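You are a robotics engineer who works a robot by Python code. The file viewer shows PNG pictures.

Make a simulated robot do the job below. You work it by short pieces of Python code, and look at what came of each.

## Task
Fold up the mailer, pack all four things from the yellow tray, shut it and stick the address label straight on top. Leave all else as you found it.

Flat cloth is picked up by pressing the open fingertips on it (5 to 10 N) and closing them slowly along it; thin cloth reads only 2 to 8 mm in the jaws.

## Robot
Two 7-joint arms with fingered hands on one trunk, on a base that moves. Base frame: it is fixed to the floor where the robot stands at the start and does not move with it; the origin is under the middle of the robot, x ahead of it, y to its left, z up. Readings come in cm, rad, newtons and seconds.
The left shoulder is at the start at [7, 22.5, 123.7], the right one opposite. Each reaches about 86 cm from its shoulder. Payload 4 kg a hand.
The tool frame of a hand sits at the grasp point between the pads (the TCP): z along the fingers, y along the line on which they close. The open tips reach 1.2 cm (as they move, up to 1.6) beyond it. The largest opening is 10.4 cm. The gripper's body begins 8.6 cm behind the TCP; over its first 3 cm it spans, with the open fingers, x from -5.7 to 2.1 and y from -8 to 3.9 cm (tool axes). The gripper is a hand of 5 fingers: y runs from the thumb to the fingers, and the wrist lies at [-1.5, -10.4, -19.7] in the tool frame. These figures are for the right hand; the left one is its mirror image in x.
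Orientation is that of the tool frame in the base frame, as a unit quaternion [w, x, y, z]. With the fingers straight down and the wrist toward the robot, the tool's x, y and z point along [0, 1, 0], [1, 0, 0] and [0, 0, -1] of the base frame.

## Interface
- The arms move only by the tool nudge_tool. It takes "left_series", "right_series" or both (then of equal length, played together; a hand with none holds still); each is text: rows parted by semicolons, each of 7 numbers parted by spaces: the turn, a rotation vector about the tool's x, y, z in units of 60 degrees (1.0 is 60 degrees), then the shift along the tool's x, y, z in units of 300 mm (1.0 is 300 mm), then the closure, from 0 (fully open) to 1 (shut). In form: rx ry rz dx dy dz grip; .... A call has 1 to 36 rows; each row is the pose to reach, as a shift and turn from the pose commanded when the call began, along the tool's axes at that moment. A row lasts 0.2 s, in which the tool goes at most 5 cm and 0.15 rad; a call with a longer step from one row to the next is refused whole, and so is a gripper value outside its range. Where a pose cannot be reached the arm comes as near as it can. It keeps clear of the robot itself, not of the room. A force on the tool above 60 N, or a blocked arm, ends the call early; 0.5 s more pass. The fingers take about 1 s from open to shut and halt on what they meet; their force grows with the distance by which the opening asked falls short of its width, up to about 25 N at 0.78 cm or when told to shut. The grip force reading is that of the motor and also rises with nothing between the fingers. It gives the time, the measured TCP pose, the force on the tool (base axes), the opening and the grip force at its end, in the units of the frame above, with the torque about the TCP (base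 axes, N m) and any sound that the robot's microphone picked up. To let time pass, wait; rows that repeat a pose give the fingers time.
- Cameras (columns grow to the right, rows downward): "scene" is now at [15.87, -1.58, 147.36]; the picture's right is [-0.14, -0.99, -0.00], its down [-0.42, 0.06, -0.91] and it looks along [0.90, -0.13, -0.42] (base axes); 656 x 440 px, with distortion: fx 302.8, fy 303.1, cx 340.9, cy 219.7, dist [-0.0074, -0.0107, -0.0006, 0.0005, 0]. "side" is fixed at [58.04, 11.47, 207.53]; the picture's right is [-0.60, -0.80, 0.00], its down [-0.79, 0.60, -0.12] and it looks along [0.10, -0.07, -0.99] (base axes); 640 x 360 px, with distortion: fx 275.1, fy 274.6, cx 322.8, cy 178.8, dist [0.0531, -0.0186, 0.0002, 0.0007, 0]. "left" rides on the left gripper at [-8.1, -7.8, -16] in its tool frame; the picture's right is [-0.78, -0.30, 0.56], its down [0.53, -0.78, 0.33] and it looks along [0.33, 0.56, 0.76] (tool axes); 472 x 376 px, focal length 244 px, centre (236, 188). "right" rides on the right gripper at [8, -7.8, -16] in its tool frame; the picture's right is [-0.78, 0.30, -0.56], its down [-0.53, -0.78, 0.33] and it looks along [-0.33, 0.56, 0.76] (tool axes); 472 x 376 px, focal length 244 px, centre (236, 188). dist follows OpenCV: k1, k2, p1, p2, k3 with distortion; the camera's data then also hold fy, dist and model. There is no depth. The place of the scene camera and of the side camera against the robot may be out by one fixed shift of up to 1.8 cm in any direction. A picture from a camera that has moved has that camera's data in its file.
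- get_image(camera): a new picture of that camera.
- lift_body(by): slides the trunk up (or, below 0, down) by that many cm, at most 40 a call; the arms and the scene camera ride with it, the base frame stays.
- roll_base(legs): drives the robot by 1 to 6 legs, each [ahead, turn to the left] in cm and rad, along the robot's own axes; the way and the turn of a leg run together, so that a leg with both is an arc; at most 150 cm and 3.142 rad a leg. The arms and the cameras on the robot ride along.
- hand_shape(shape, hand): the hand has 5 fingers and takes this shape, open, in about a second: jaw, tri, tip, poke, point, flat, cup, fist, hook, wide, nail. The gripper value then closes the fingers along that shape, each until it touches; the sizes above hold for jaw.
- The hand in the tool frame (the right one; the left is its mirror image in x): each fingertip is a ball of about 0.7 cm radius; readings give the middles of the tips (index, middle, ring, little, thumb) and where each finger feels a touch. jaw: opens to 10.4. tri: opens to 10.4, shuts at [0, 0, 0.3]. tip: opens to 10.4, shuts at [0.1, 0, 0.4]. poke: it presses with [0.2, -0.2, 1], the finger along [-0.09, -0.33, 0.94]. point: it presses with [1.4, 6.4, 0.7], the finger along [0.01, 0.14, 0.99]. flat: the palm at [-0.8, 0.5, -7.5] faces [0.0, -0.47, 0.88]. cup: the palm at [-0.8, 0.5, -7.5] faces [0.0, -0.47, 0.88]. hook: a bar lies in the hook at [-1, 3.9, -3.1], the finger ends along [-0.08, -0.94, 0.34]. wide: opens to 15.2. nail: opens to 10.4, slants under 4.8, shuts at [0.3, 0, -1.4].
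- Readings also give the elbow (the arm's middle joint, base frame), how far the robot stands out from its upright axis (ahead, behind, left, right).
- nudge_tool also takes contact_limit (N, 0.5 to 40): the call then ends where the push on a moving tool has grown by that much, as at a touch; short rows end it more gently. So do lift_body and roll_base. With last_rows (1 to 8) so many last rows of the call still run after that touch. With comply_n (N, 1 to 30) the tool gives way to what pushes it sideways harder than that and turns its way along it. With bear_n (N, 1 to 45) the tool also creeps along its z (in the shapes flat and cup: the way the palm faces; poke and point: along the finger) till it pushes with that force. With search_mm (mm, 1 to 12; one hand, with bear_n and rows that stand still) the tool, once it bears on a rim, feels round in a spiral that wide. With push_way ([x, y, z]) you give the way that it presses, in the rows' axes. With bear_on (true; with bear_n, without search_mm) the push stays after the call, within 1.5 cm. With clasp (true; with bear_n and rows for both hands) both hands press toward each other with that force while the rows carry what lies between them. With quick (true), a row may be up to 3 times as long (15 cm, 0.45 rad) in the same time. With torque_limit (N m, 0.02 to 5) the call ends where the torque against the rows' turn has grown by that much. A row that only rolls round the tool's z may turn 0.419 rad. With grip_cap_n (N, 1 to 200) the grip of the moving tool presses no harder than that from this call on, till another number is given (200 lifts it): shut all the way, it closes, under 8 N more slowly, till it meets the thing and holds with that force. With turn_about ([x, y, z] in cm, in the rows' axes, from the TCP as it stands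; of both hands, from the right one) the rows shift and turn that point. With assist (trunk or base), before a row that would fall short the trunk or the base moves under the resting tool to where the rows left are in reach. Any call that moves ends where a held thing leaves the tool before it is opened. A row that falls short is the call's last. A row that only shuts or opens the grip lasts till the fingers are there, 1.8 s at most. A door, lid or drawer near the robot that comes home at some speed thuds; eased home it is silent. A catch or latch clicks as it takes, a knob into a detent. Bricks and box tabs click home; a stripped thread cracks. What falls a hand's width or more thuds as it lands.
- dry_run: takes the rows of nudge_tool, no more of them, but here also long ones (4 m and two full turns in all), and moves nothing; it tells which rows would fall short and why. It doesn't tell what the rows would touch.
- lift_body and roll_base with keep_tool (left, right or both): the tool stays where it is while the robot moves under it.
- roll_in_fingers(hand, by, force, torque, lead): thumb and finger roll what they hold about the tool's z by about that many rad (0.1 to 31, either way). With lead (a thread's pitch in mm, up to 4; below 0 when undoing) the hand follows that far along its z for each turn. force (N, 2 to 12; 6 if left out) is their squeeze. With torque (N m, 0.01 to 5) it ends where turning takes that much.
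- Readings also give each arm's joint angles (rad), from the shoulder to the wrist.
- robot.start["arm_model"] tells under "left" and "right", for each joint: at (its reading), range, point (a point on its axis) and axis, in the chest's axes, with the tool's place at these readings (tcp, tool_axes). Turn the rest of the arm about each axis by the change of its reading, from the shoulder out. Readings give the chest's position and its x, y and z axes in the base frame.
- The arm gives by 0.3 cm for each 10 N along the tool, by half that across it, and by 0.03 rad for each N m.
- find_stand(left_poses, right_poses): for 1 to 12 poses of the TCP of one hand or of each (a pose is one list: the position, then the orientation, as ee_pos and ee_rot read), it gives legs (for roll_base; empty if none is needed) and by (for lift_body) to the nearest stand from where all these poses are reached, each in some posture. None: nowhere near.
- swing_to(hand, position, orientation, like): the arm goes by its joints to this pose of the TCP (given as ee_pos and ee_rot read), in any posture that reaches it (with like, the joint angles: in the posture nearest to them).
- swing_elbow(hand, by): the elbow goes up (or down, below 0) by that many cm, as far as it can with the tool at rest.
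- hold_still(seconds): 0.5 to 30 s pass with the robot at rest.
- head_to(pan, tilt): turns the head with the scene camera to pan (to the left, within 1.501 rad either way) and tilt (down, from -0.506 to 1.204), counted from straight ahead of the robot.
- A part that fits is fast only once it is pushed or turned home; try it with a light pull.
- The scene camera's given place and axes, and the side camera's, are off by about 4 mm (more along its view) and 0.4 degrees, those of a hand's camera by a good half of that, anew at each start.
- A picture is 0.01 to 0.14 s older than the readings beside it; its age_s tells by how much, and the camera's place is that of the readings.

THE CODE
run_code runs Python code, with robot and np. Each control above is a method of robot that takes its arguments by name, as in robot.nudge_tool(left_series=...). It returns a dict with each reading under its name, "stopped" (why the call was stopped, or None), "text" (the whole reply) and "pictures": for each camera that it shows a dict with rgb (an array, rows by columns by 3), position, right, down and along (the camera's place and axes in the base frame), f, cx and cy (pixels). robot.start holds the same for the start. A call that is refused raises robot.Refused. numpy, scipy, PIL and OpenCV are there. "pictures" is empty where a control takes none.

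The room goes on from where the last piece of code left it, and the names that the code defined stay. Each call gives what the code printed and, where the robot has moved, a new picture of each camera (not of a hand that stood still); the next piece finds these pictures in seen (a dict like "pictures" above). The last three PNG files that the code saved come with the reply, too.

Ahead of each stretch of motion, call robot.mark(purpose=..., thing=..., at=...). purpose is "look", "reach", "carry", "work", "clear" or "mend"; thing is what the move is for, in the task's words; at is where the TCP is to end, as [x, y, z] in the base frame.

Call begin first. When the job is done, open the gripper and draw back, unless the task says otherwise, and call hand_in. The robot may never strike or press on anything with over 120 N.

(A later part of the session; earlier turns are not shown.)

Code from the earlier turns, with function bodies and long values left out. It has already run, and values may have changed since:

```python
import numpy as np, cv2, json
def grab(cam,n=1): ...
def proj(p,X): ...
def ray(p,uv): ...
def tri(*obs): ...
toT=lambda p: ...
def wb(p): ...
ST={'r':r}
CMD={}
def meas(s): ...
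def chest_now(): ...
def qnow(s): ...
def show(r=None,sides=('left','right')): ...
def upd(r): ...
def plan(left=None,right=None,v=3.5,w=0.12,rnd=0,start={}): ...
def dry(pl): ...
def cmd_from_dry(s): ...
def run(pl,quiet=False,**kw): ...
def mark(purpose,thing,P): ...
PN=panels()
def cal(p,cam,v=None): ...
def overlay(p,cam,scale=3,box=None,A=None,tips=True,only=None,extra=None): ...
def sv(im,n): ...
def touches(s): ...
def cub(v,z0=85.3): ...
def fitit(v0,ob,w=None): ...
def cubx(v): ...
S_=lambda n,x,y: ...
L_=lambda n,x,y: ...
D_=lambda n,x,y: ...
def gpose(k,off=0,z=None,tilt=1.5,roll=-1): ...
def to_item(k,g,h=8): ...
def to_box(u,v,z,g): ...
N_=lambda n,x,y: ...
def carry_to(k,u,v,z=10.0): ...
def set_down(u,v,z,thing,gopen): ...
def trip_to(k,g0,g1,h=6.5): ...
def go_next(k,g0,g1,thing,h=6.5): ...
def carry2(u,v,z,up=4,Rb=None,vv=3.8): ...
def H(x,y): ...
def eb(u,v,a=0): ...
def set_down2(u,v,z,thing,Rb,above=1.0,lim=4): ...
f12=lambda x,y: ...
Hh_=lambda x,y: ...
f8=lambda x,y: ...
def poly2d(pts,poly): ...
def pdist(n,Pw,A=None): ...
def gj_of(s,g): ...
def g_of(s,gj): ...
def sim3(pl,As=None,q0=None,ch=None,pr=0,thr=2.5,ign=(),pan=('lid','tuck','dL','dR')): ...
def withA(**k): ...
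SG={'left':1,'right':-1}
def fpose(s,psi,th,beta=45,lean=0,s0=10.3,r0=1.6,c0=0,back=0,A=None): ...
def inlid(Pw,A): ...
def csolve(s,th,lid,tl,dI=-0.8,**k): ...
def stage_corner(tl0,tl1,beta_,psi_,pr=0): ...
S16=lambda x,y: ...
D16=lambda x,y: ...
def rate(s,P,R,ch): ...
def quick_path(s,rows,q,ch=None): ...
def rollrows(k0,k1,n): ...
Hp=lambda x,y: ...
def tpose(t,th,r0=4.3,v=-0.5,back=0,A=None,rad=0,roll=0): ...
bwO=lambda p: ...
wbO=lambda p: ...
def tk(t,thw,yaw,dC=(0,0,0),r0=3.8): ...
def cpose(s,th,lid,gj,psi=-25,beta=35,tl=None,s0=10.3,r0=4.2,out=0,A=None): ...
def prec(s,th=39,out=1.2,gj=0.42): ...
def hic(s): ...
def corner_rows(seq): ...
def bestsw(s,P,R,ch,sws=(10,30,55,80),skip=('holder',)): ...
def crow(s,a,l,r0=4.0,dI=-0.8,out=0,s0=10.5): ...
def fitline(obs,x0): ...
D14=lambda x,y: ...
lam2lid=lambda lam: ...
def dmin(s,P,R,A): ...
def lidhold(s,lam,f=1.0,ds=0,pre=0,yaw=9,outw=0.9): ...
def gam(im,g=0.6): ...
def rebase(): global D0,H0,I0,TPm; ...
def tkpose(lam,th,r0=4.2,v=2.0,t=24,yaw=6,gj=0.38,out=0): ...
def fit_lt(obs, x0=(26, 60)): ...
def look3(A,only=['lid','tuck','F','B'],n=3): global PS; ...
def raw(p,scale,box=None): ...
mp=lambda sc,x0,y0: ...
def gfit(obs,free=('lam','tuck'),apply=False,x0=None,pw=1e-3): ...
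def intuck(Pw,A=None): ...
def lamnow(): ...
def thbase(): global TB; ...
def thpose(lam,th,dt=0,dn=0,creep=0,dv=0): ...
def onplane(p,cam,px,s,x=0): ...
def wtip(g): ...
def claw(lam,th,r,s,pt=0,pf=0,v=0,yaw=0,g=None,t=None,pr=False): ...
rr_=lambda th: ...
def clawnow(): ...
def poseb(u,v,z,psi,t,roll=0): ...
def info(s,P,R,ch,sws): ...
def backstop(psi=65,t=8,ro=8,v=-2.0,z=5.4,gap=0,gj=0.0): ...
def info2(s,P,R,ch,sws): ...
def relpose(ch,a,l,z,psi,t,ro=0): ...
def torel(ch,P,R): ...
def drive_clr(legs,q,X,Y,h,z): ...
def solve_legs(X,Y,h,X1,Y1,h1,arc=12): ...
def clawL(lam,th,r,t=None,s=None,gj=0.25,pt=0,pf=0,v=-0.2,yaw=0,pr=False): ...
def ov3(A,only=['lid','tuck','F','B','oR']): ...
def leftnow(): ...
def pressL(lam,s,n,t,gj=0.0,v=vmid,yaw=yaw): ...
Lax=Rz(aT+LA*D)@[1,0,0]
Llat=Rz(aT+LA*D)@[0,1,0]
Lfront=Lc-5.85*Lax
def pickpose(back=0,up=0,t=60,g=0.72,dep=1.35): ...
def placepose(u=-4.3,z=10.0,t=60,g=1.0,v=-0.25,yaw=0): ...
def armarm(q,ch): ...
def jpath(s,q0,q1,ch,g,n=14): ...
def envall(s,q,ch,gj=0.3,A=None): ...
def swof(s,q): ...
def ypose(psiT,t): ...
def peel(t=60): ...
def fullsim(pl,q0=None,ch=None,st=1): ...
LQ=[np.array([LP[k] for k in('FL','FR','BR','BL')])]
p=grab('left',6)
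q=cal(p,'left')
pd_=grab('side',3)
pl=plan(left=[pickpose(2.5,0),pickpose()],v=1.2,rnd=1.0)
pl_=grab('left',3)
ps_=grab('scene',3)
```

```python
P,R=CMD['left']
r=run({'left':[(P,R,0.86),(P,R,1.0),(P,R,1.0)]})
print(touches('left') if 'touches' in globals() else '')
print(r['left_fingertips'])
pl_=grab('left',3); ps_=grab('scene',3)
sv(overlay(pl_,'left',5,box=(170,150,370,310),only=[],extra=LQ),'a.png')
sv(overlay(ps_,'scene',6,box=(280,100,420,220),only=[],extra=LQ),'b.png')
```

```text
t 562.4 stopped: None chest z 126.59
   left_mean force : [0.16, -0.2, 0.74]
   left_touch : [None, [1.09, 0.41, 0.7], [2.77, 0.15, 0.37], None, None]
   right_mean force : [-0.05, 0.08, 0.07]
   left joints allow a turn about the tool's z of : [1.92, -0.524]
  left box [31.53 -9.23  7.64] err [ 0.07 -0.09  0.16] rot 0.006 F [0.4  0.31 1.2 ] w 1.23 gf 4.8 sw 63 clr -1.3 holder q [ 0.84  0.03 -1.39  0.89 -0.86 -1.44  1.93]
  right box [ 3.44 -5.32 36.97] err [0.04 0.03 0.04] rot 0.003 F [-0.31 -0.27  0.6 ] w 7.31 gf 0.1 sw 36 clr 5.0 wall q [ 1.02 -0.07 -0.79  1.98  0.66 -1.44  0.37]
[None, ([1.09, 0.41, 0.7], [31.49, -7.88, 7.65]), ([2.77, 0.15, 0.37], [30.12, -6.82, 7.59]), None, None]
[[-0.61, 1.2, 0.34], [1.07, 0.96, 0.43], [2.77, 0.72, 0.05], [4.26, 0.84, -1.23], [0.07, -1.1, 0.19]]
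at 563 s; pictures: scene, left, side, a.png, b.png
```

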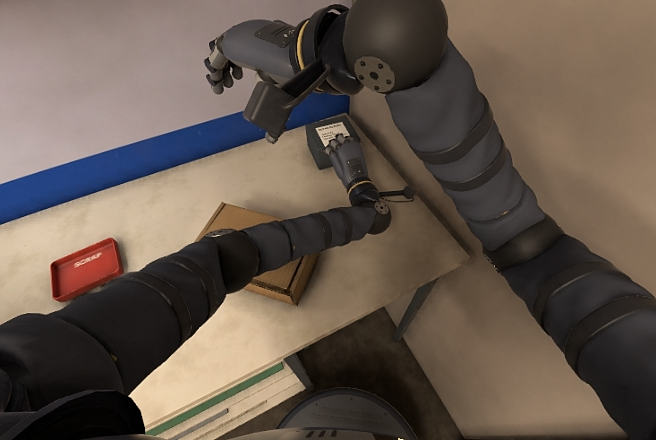

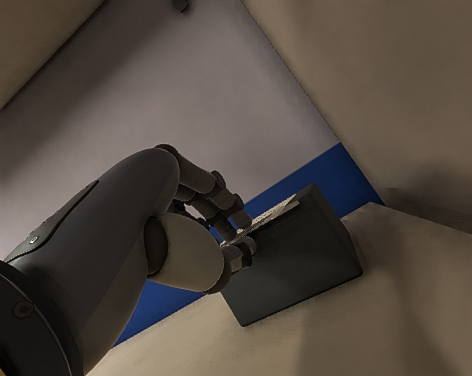

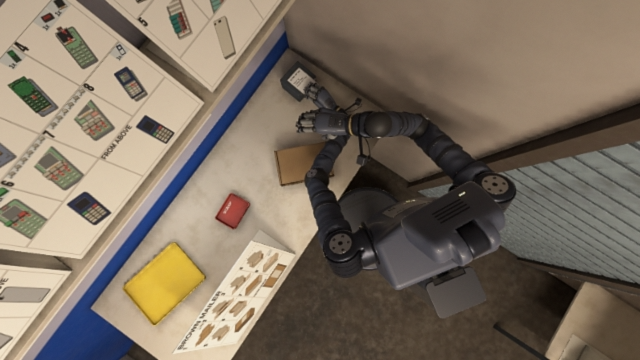

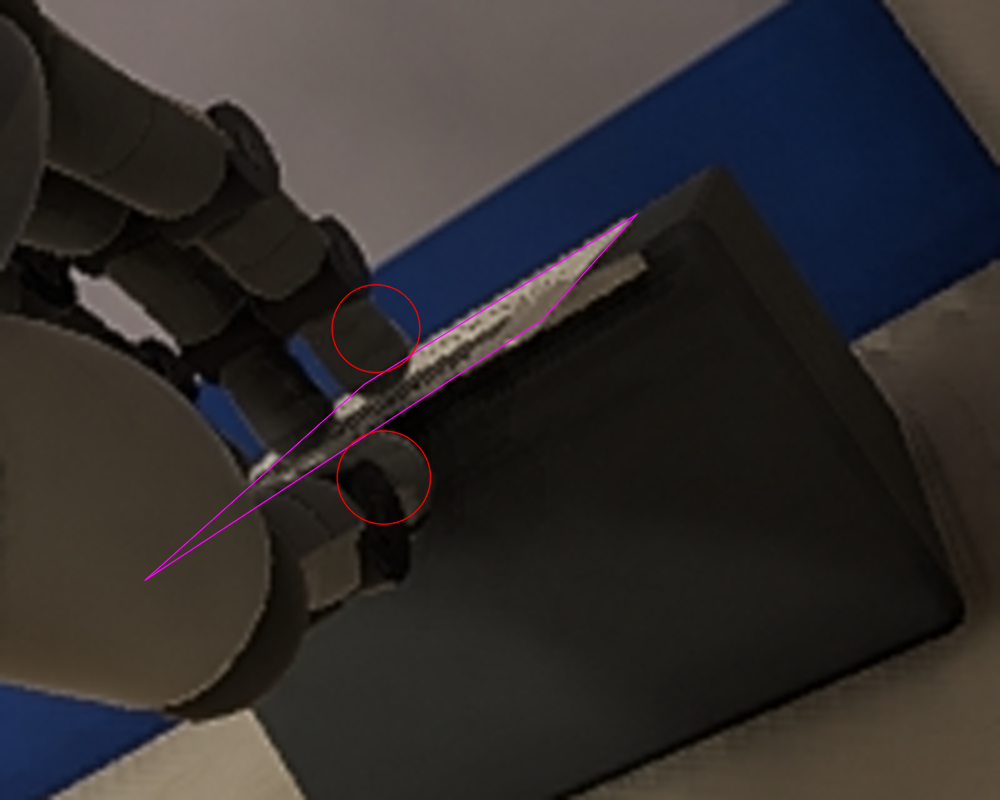

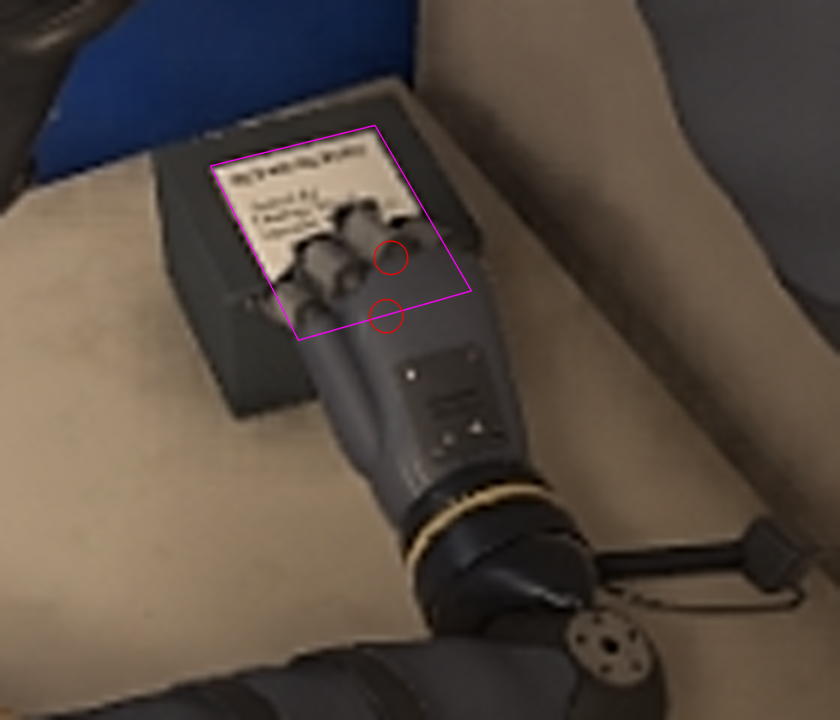

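```python
r=robot.get_image(camera='left'); print(r['text'])
r=upd(robot.hold_still(seconds=0.5)); show(r); print(r['left_fingertips']); print(touches('left'))
pl_=grab('left',4)
sv(raw(pl_,8,box=(200,180,325,280)),'a.png')
```

```text
taken
t 563.0 stopped: None chest z 126.59
   left_mean force : [0.33, -0.29, 1.81]
   left_touch : [[-0.56, 0.39, 0.58], [1.37, 0.68, 0.97], [2.77, 0.23, 0.2], None, [-0.05, -0.43, -0.44]]
   right_mean force : [-0.31, -0.42, -0.27]
  left box [31.53 -9.25  7.61] err [ 0.06 -0.11  0.13] rot 0.004 F [1.03 0.62 2.2 ] w 0.8 gf 7.9 sw 63 clr -1.4 holder q [ 0.84  0.03 -1.39  0.89 -0.86 -1.44  1.93]
  right box [ 3.45 -5.33 36.97] err [0.05 0.02 0.04] rot 0.000 F [-0.44  0.67 -0.1 ] w 7.31 gf 0.1 sw 36 clr 4.9 wall q [ 1.02 -0.07 -0.79  1.98  0.66 -1.44  0.37]
[[-0.63, 0.88, 0.34], [1.07, 0.96, 0.43], [2.74, 0.56, 0.01], [4.26, 0.84, -1.23], [-0.03, -0.82, 0.09]]
[([-0.56, 0.39, 0.58], [32.42, -9.25, 7.66]), ([1.37, 0.68, 0.97], [31.61, -7.44, 7.72]), ([2.77, 0.23, 0.2], [30.04, -6.9, 7.71]), None, ([-0.05, -0.43, -0.44], [31.09, -9.66, 7.46])]
at 563 s; pictures: scene, left, side, a.png
```

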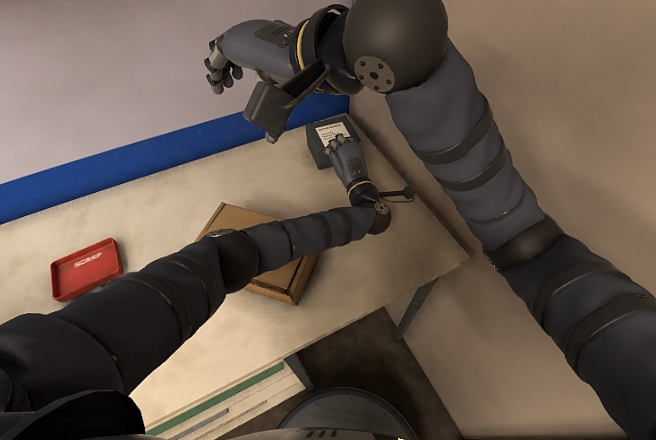

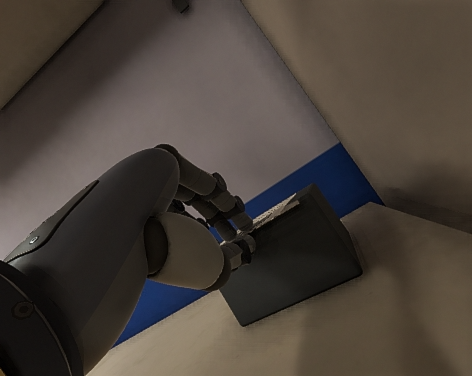

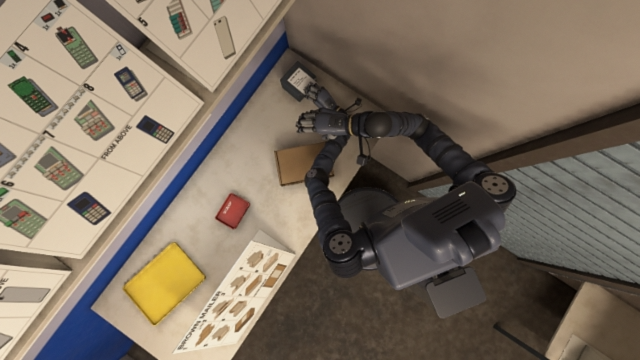

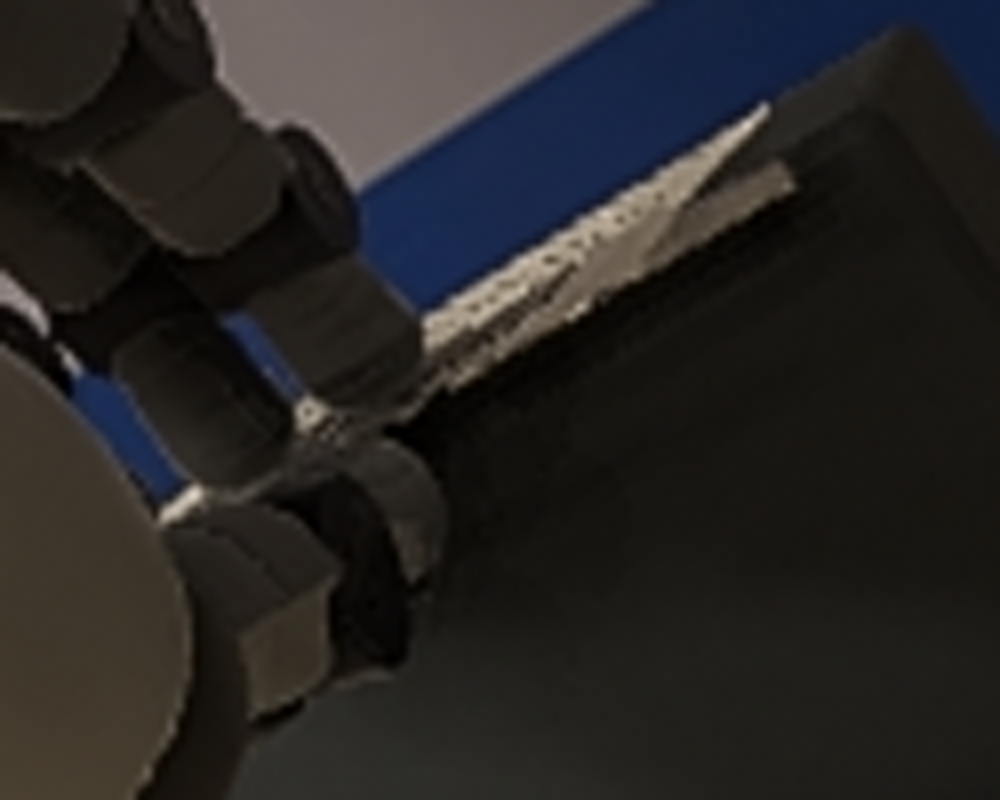

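```python
P,R=meas('left')
for nm,t in zip('IMRLT',r['left_touch']):
    if t: 
        X=P+R@np.array(t); print(nm,'along',((X-Lfront)@Lax).round(2),'lat',((X-Lfront)@Llat).round(2),'z',X[2].round(2))
for nm,t in zip('IMRLT',r['left_fingertips']):
    X=P+R@np.array(t); print(nm,'tip along',((X-Lfront)@Lax).round(2),'lat',((X-Lfront)@Llat).round(2),'z',X[2].round(2))
print([ (wb(p[0]).round(2)) for p in peel()])
pl=plan(left=peel(),v=0.8); sim3(pl,pan=('lid',)); fullsim(pl)
```

```text
I along 1.73 lat -0.93 z 92.66
M along 2.21 lat 1.0 z 92.72
R along 1.32 lat 2.4 z 92.71
T along 0.43 lat -0.42 z 92.46
I tip along 1.76 lat -1.0 z 93.2
M tip along 1.88 lat 0.7 z 93.23
R tip along 1.31 lat 2.37 z 93.1
L tip along 0.38 lat 3.89 z 93.96
T tip along 0.7 lat -0.4 z 91.85
[array([31.6 , -9.04,  9.33]), array([31.97, -8.74, 11.12]), array([32.59, -8.26, 12.8 ])]
left 9 rows {'wall': (4.9, 8, 'cam'), 'holder': (-0.7, 0, 'T'), 'walls': (1.9, 0, 'fa3'), 'table': (3.6, 0, 'fa6'), 'lid': (2.1, 0, 'fa3')} jm (0.44, 2, 0) e 0.000 dq 0.03 sw 63 [ 0.9   0.1  -1.35  1.05 -0.8  -1.45  1.8 ]
 hand-hand (10.6, 8, 'fa1', 'T')
 arm-arm (np.float64(10.6), 'fa1', 'T', 8)
at 563 s; pictures: none, as the robot has not moved
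```

```python
pl=plan(left=peel(),v=0.8)
mark('work','address label',peel()[-1][0])
r=run(pl,contact_limit=6)
print(r['left_fingertips']); print(touches('left'))
pl_=grab('left',3); ps_=grab('scene',3)
sv(overlay(pl_,'left',5,box=(170,150,370,310),only=[],extra=LQ),'a.png')
sv(overlay(ps_,'scene',6,box=(280,100,420,220),only=[],extra=LQ),'b.png')
```

```text
t 565.9 stopped: None chest z 126.49
   left_touch : [[-0.91, 0.32, 0.15], [0.93, 0.12, 0.26], None, None, [-0.41, 0.21, 0.19]]
   left joints allow a turn about the tool's z of : [1.745, -0.873]
  left box [32.57 -8.2  12.62] err [-0.02  0.06 -0.18] rot 0.003 F [-0.09 -0.04 -0.7 ] w 0.0 gf 24.8 sw 64 clr 3.9 holder q [ 0.91  0.1  -1.37  1.05 -0.79 -1.46  1.81]
  right box [ 3.46 -5.32 36.97] err [0.06 0.03 0.04] rot 0.000 F [-0.45  0.23 -1.2 ] w 7.31 gf 0.1 sw 36 clr 4.9 wall q [ 1.03 -0.07 -0.78  1.98  0.67 -1.44  0.37]
[[-0.97, 0.73, 0.42], [1.15, 0.37, 0.36], [2.71, 0.25, -0.1], [4.25, 0.36, -1.21], [-0.47, -0.31, 0.17]]
[([-0.91, 0.32, 0.15], [33.36, -8.73, 12.82]), ([0.93, 0.12, 0.26], [32.22, -7.29, 12.59]), None, None, ([-0.41, 0.21, 0.19], [33.04, -8.35, 12.71])]
at 566 s; pictures: scene, left, side, a.png, b.png
```

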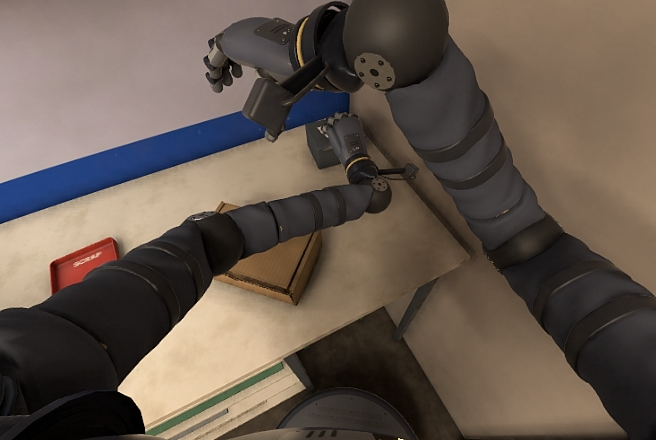

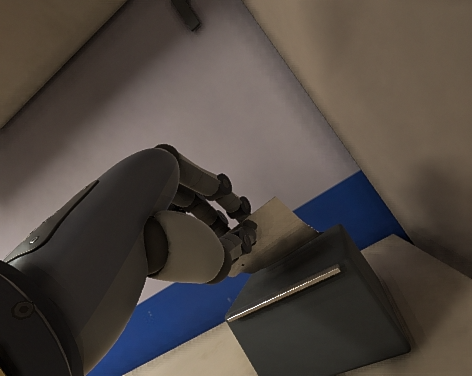

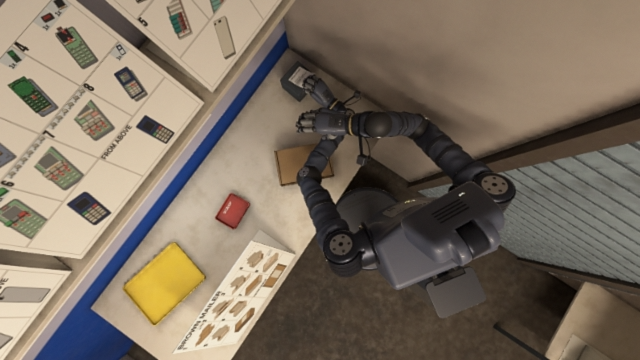

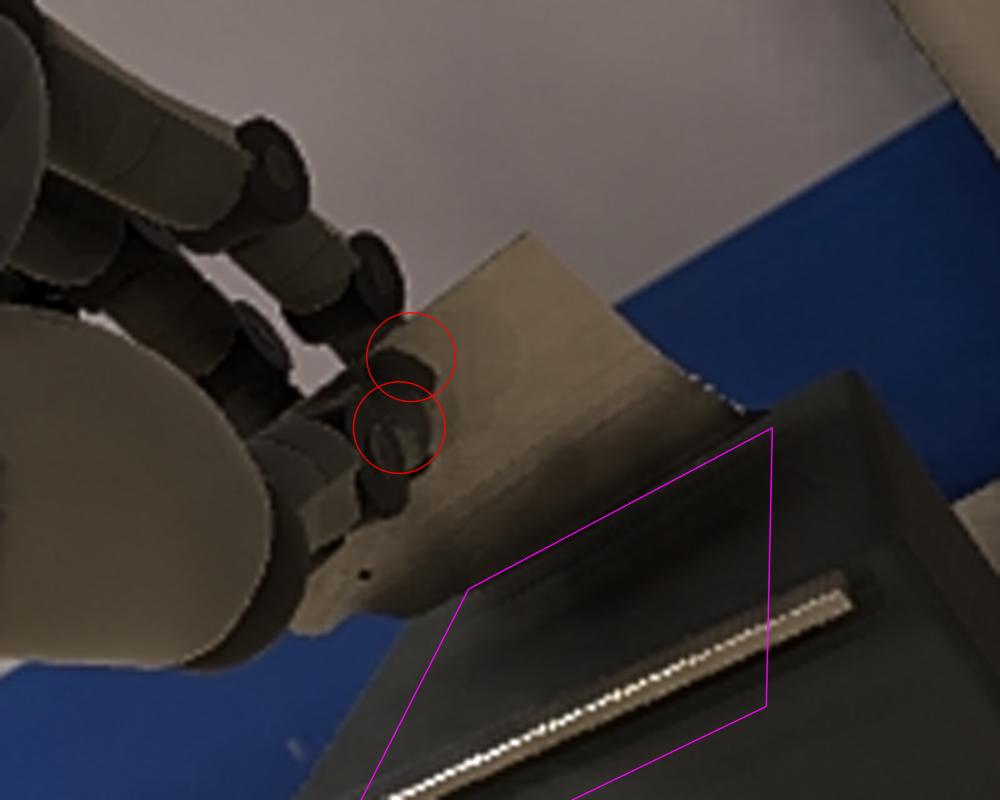

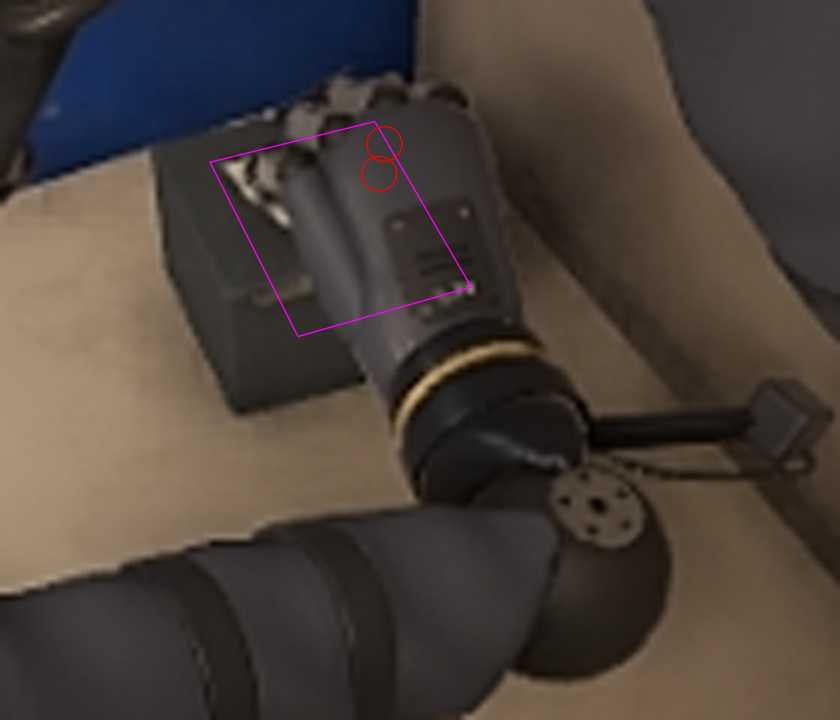

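```python
pl_=grab('left',6); pd_=grab('side',6)
def gam(im,g=0.6): return (255*(im/255.)**g).astype(np.uint8)
sv(gam(raw(pl_,7,box=(210,180,350,300))),'a.png')
sv(overlay(pd_,'side',10,box=(270,55,340,115),only=[],extra=LQ),'b.png')
```

```text
at 566 s; pictures: a.png, b.png
```

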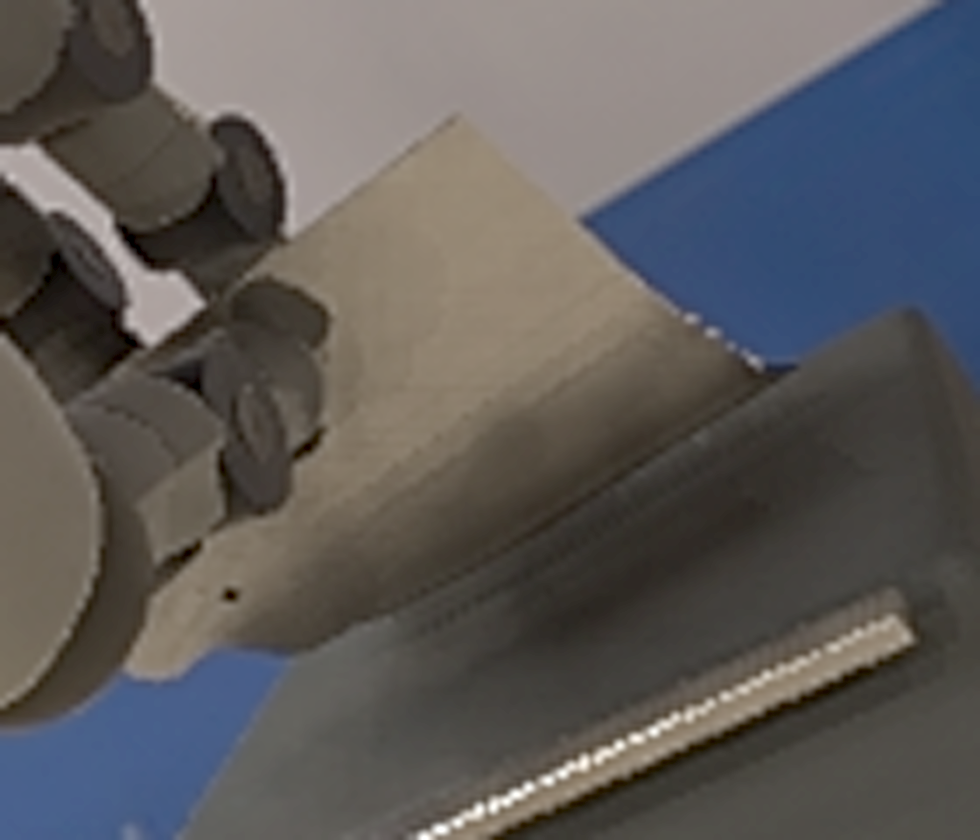

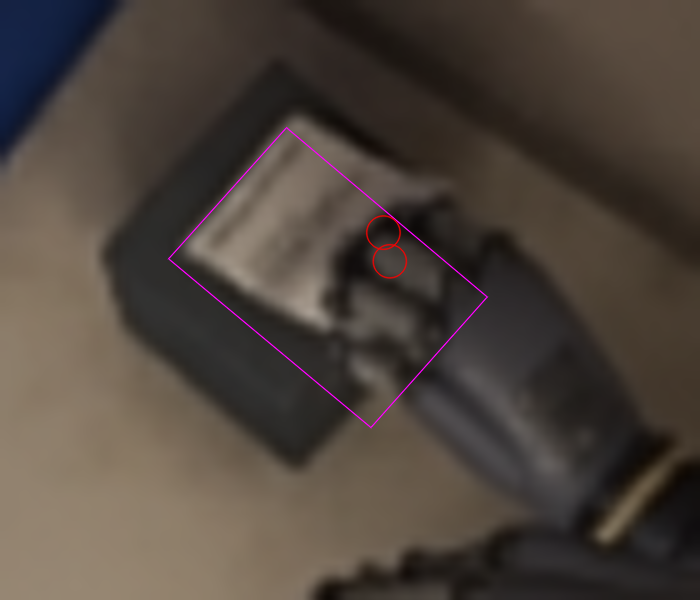

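```python
ch=chest_now(); ch2=(ch[0]+[0,0,17.7],ch[1])
print({s:envall(s,qnow(s),ch2) for s in SG})
mark('carry','address label',meas('left')[0]+[0,0,17.7])
r=upd(robot.lift_body(by=17.7,contact_limit=6))
for s in SG: CMD[s]=cmd_from_dry(s)
show(r); print(r['left_fingertips']); print(touches('left'))
pl_=grab('left',6); pd_=grab('side',6); ps_=grab('scene',6)
sv(gam(raw(pl_,5,box=(180,160,380,330))),'a.png')
sv(overlay(pd_,'side',8,box=(265,30,365,115),only=[],extra=LQ),'b.png')
sv(overlay(ps_,'scene',6,box=(280,100,420,220),only=[],extra=LQ),'c.png')
```

```text
{'left': {'wall': (4.7, 'cam')}, 'right': {'wall': (4.9, 'ua5')}}
t 577.4 stopped: None chest z 143.75
   left_touch : [[-0.66, 0.32, 0.15], [0.85, 0.23, 0.27], None, None, [-0.08, 0.22, 0.34]]
  left box [32.65 -8.33 30.46] err [-0.05 -0.07 -0.01] rot 0.000 F [-0.22 -0.22 -0.9 ] w 0.0 gf 24.7 sw 64 clr 4.9 wall q [ 0.91  0.1  -1.37  1.06 -0.79 -1.46  1.8 ]
  right box [ 3.51 -5.33 54.55] err [ 0.11  0.02 -0.08] rot 0.000 F [0.45 0.45 0.1 ] w 7.31 gf 0.1 sw 36 clr 5.0 wall q [ 1.03 -0.07 -0.78  1.98  0.67 -1.45  0.37]
[[-0.65, 0.62, 0.23], [0.99, 0.36, 0.42], [2.62, -0.02, -0.24], [4.25, 0.36, -1.21], [-0.1, -0.3, 0.03]]
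[([-0.66, 0.32, 0.15], [33.29, -8.67, 30.66]), ([0.85, 0.23, 0.27], [32.4, -7.45, 30.52]), None, None, ([-0.08, 0.22, 0.34], [33.02, -8.15, 30.48])]
at 577 s; pictures: scene, right, left, side, a.png, b.png, c.png
```

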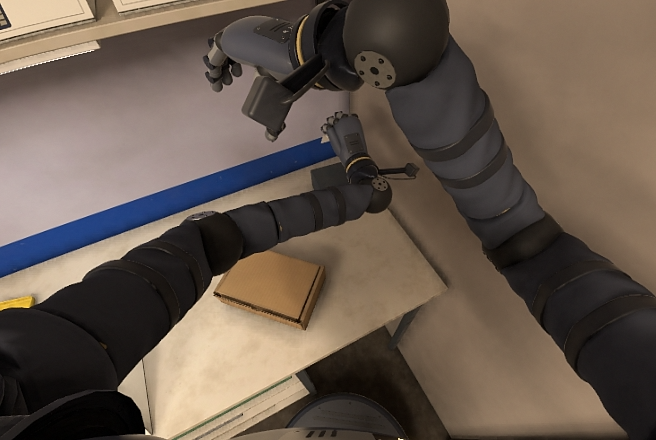

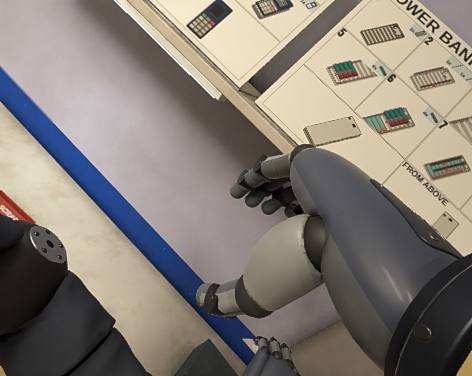

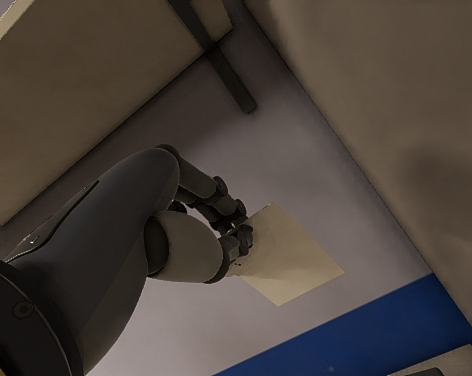

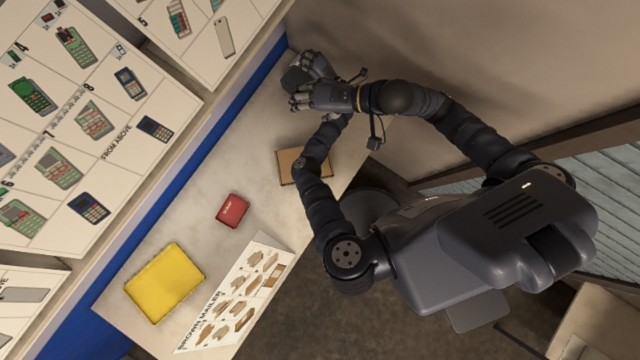

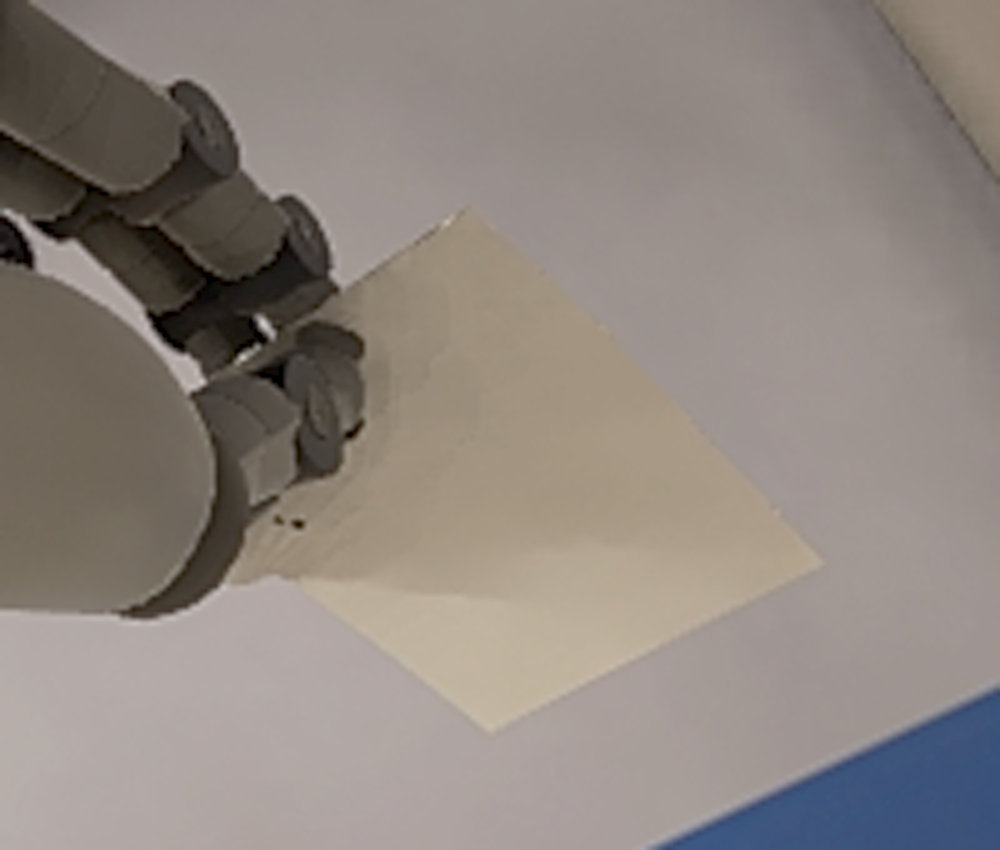

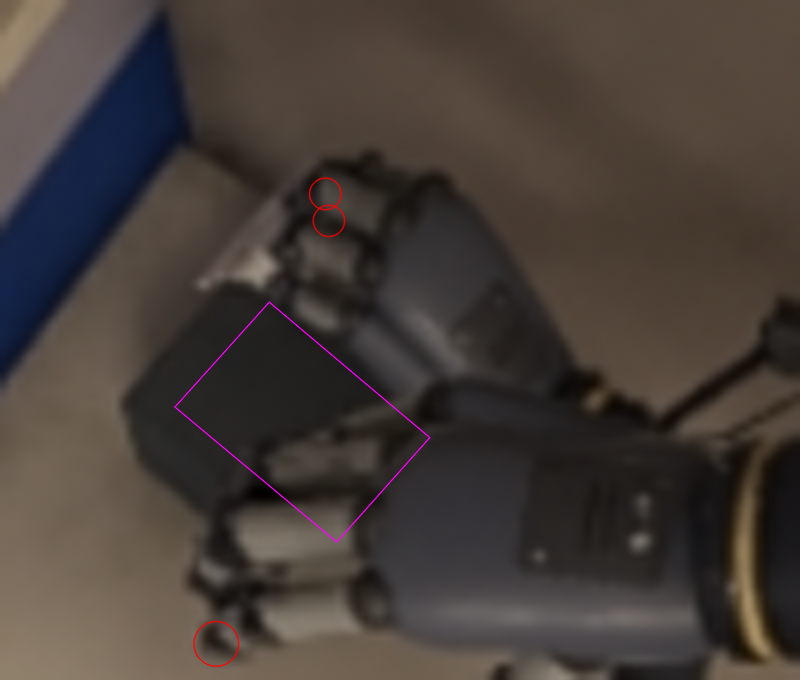

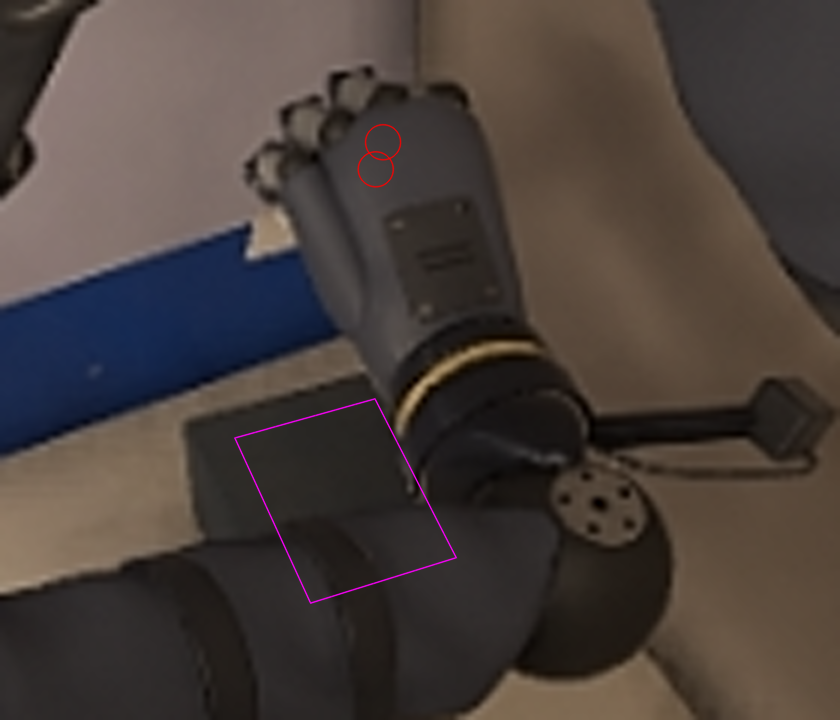

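```python
pr_=grab('right',6)
sv(gam(raw(pr_,10,box=(220,316,310,376))),'a.png')
sv(gam(raw(pl_,12,box=(215,190,295,290))),'b.png')
sv(gam(raw(pl_,12,box=(265,255,355,315))),'c.png')
```

```text
at 577 s; pictures: a.png, b.png, c.png
```

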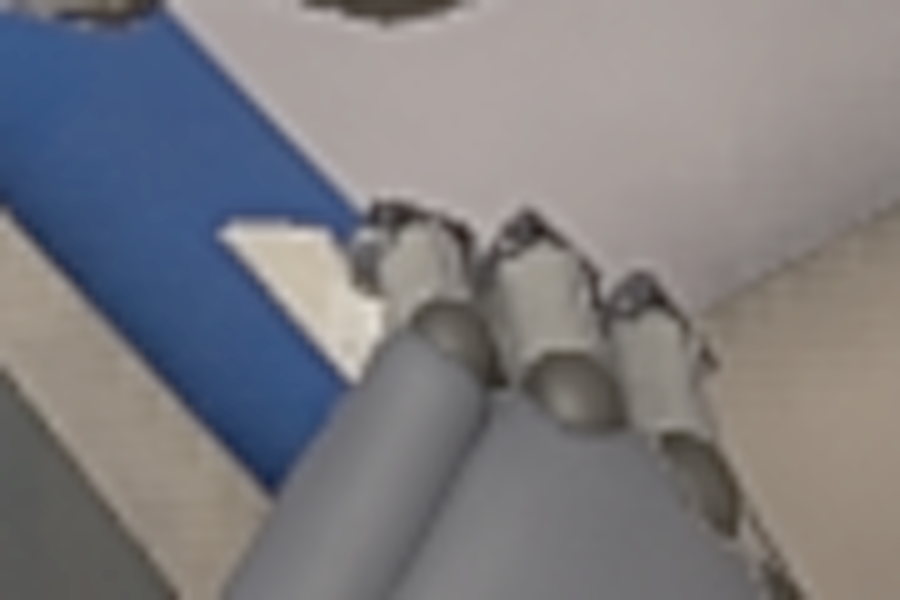

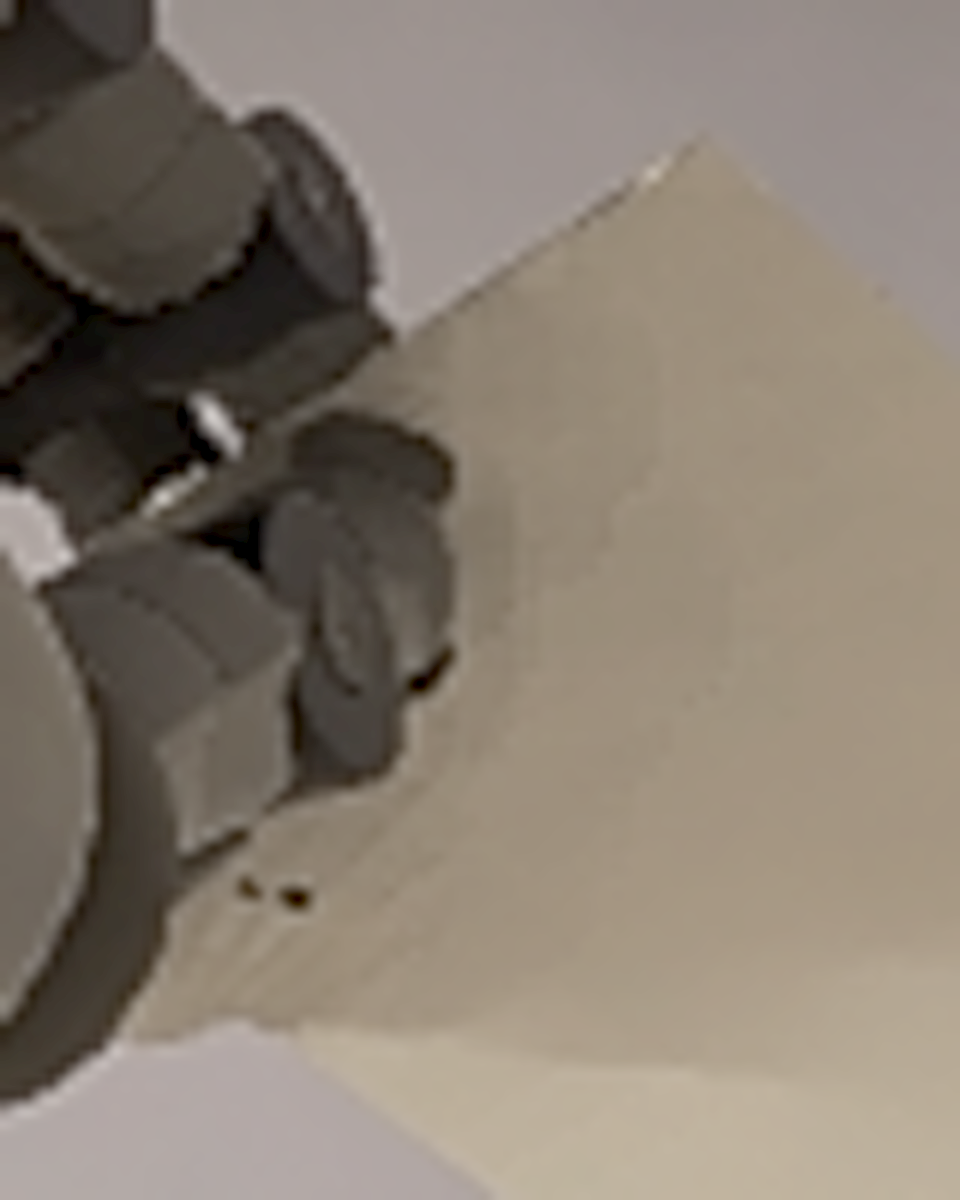

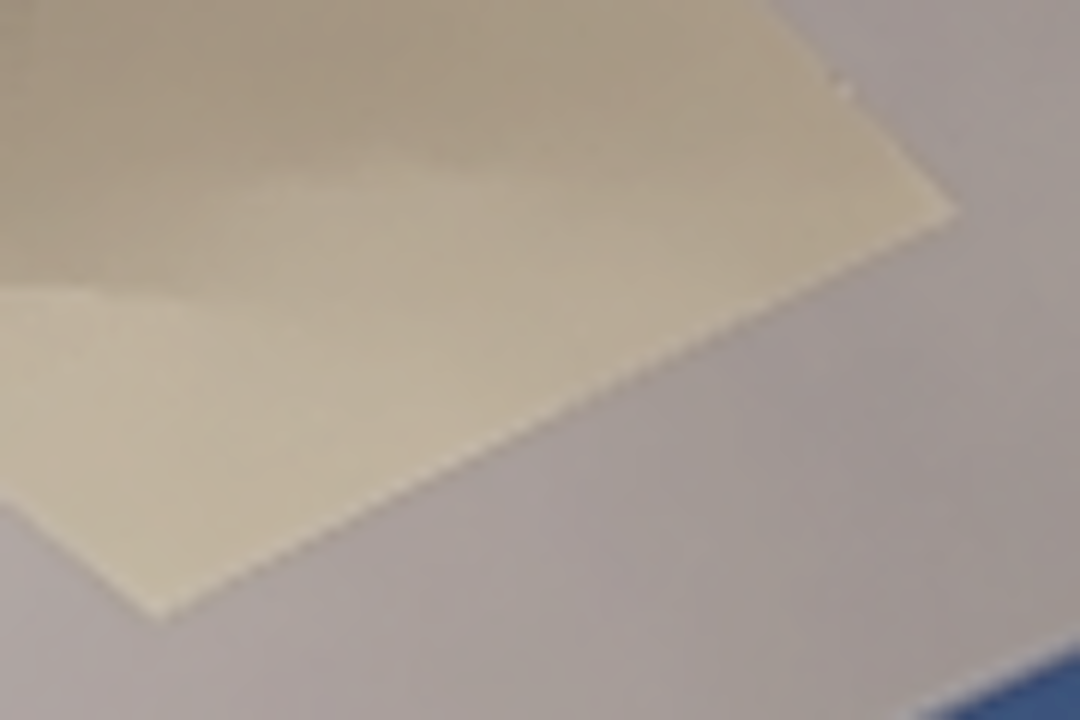

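```python
def zp(x,y,s,x0,y0): return np.array([(x+0.5)/s-0.5+x0,(y+0.5)/s-0.5+y0])
cl,cr,cs,cd=cal(pl_,'left'),cal(pr_,'right'),cal(ps_,'scene'),cal(pd_,'side')
uNR=zp(708,128,12,215,190); uFR=zp(962,212,12,265,255); uFL=zp(160,624,12,265,255)
oR_=zp(212,230,10,220,316); oS=zp(246,260,6,280,100); oD=zp(194,285,8,265,30)
P,R=meas('left')
for nm,obs in dict(all=[(cl,uFL),(cr,oR_),(cs,oS),(cd,oD)],ls=[(cl,uFL),(cs,oS)],lr=[(cl,uFL),(cr,oR_)],ld=[(cl,uFL),(cd,oD)]).items():
    X,e=tri(*obs); print(nm,'tool',((X-P)@R).round(2),'rel along/lat/z',np.array([(X-P)@Lax,(X-P)@Llat,(X-P)[2]]).round(2),e)
from scipy.optimize import least_squares
dd=[ray(cl,u)[0] for u in (uNR,uFR,uFL)]
def res(t,L=11.6):
    X=[cl['position']+d*k for d,k in zip(dd,t)]
    return [np.linalg.norm(X[0]-X[1])-L,np.linalg.norm(X[1]-X[2])-7.8,(X[0]-X[1])@(X[2]-X[1])/10]
for t0 in ([17,25,29],[17,22,28],[20,28,25],[20,20,20]):
    s_=least_squares(res,t0); X=[cl['position']+d*k for d,k in zip(dd,s_.x)]
    print(s_.x.round(2),round(s_.cost,4),[((x-P)@R).round(2) for x in X],[np.array([(x-P)@Lax,(x-P)@Llat,(x-P)[2]]).round(2) for x in X])
```

```text
all tool [ 3.71 -4.64  9.71] rel along/lat/z [ 6.12  3.7  -8.86] [array([0.8, 0.2]), array([2.3, 0. ]), array([0.3, 0.1]), array([-0.4,  1.5])]
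ls tool [ 3.8  -4.59  9.72] rel along/lat/z [ 6.15  3.79 -8.82] [array([ 0., -0.]), array([-0.,  0.])]
lr tool [ 3.93 -4.8   9.72] rel along/lat/z [ 6.05  3.92 -9.01] [array([-0.2,  2.6]), array([ 1.1, -0.3])]
ld tool [ 3.48 -4.44  9.51] rel along/lat/z [ 6.05  3.47 -8.58] [array([ 1.1, -2.7]), array([0. , 0.8])]
[18.07 26.5  28.75] 0.0 [array([-3.45,  0.67, -0.28]), array([-3.73, -4.18, 10.26]), array([ 4.07, -4.52, 10.31])] [array([ 0.09, -3.45,  0.72]), array([ 6.82, -3.74, -8.72]), array([ 6.7 ,  4.05, -9.05])]
[18.07 26.5  28.75] 0.0 [array([-3.45,  0.67, -0.28]), array([-3.73, -4.18, 10.26]), array([ 4.07, -4.52, 10.31])] [array([ 0.09, -3.45,  0.72]), array([ 6.82, -3.74, -8.72]), array([ 6.7 ,  4.05, -9.05])]
[18.07 26.5  28.75] 0.0 [array([-3.45,  0.67, -0.28]), array([-3.73, -4.18, 10.26]), array([ 4.07, -4.52, 10.31])] [array([ 0.09, -3.45,  0.72]), array([ 6.82, -3.74, -8.72]), array([ 6.7 ,  4.05, -9.05])]
[31.3  26.24 21.91] 0.0 [array([-0.24,  6.8 , 11.01]), array([-3.77, -4.21, 10.01]), array([ 1.23, -5.28,  4.12])] [array([12.93, -0.25,  0.42]), array([ 6.59, -3.78, -8.63]), array([ 0.95,  1.23, -6.63])]
at 577 s; pictures: none, as the robot has not moved
```

```python
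print(PN['lid'])
sv(overlay(ps_,'scene',8,box=(205,240,335,340),only=['lid','F','oR','oL'],tips=False),'a.png')
sv(gam(raw(ps_,8,box=(205,240,335,340)),0.8),'b.png')
sv(overlay(pd_,'side',12,box=(265,135,345,195),only=['lid'],tips=False),'c.png')
```

```text
('B', (14.25, 0), (0, -1, 0), [(14.25, -10.55), (28.7, -10.55), (28.7, 10.55), (14.25, 10.55)])
at 577 s; pictures: a.png, b.png, c.png
```

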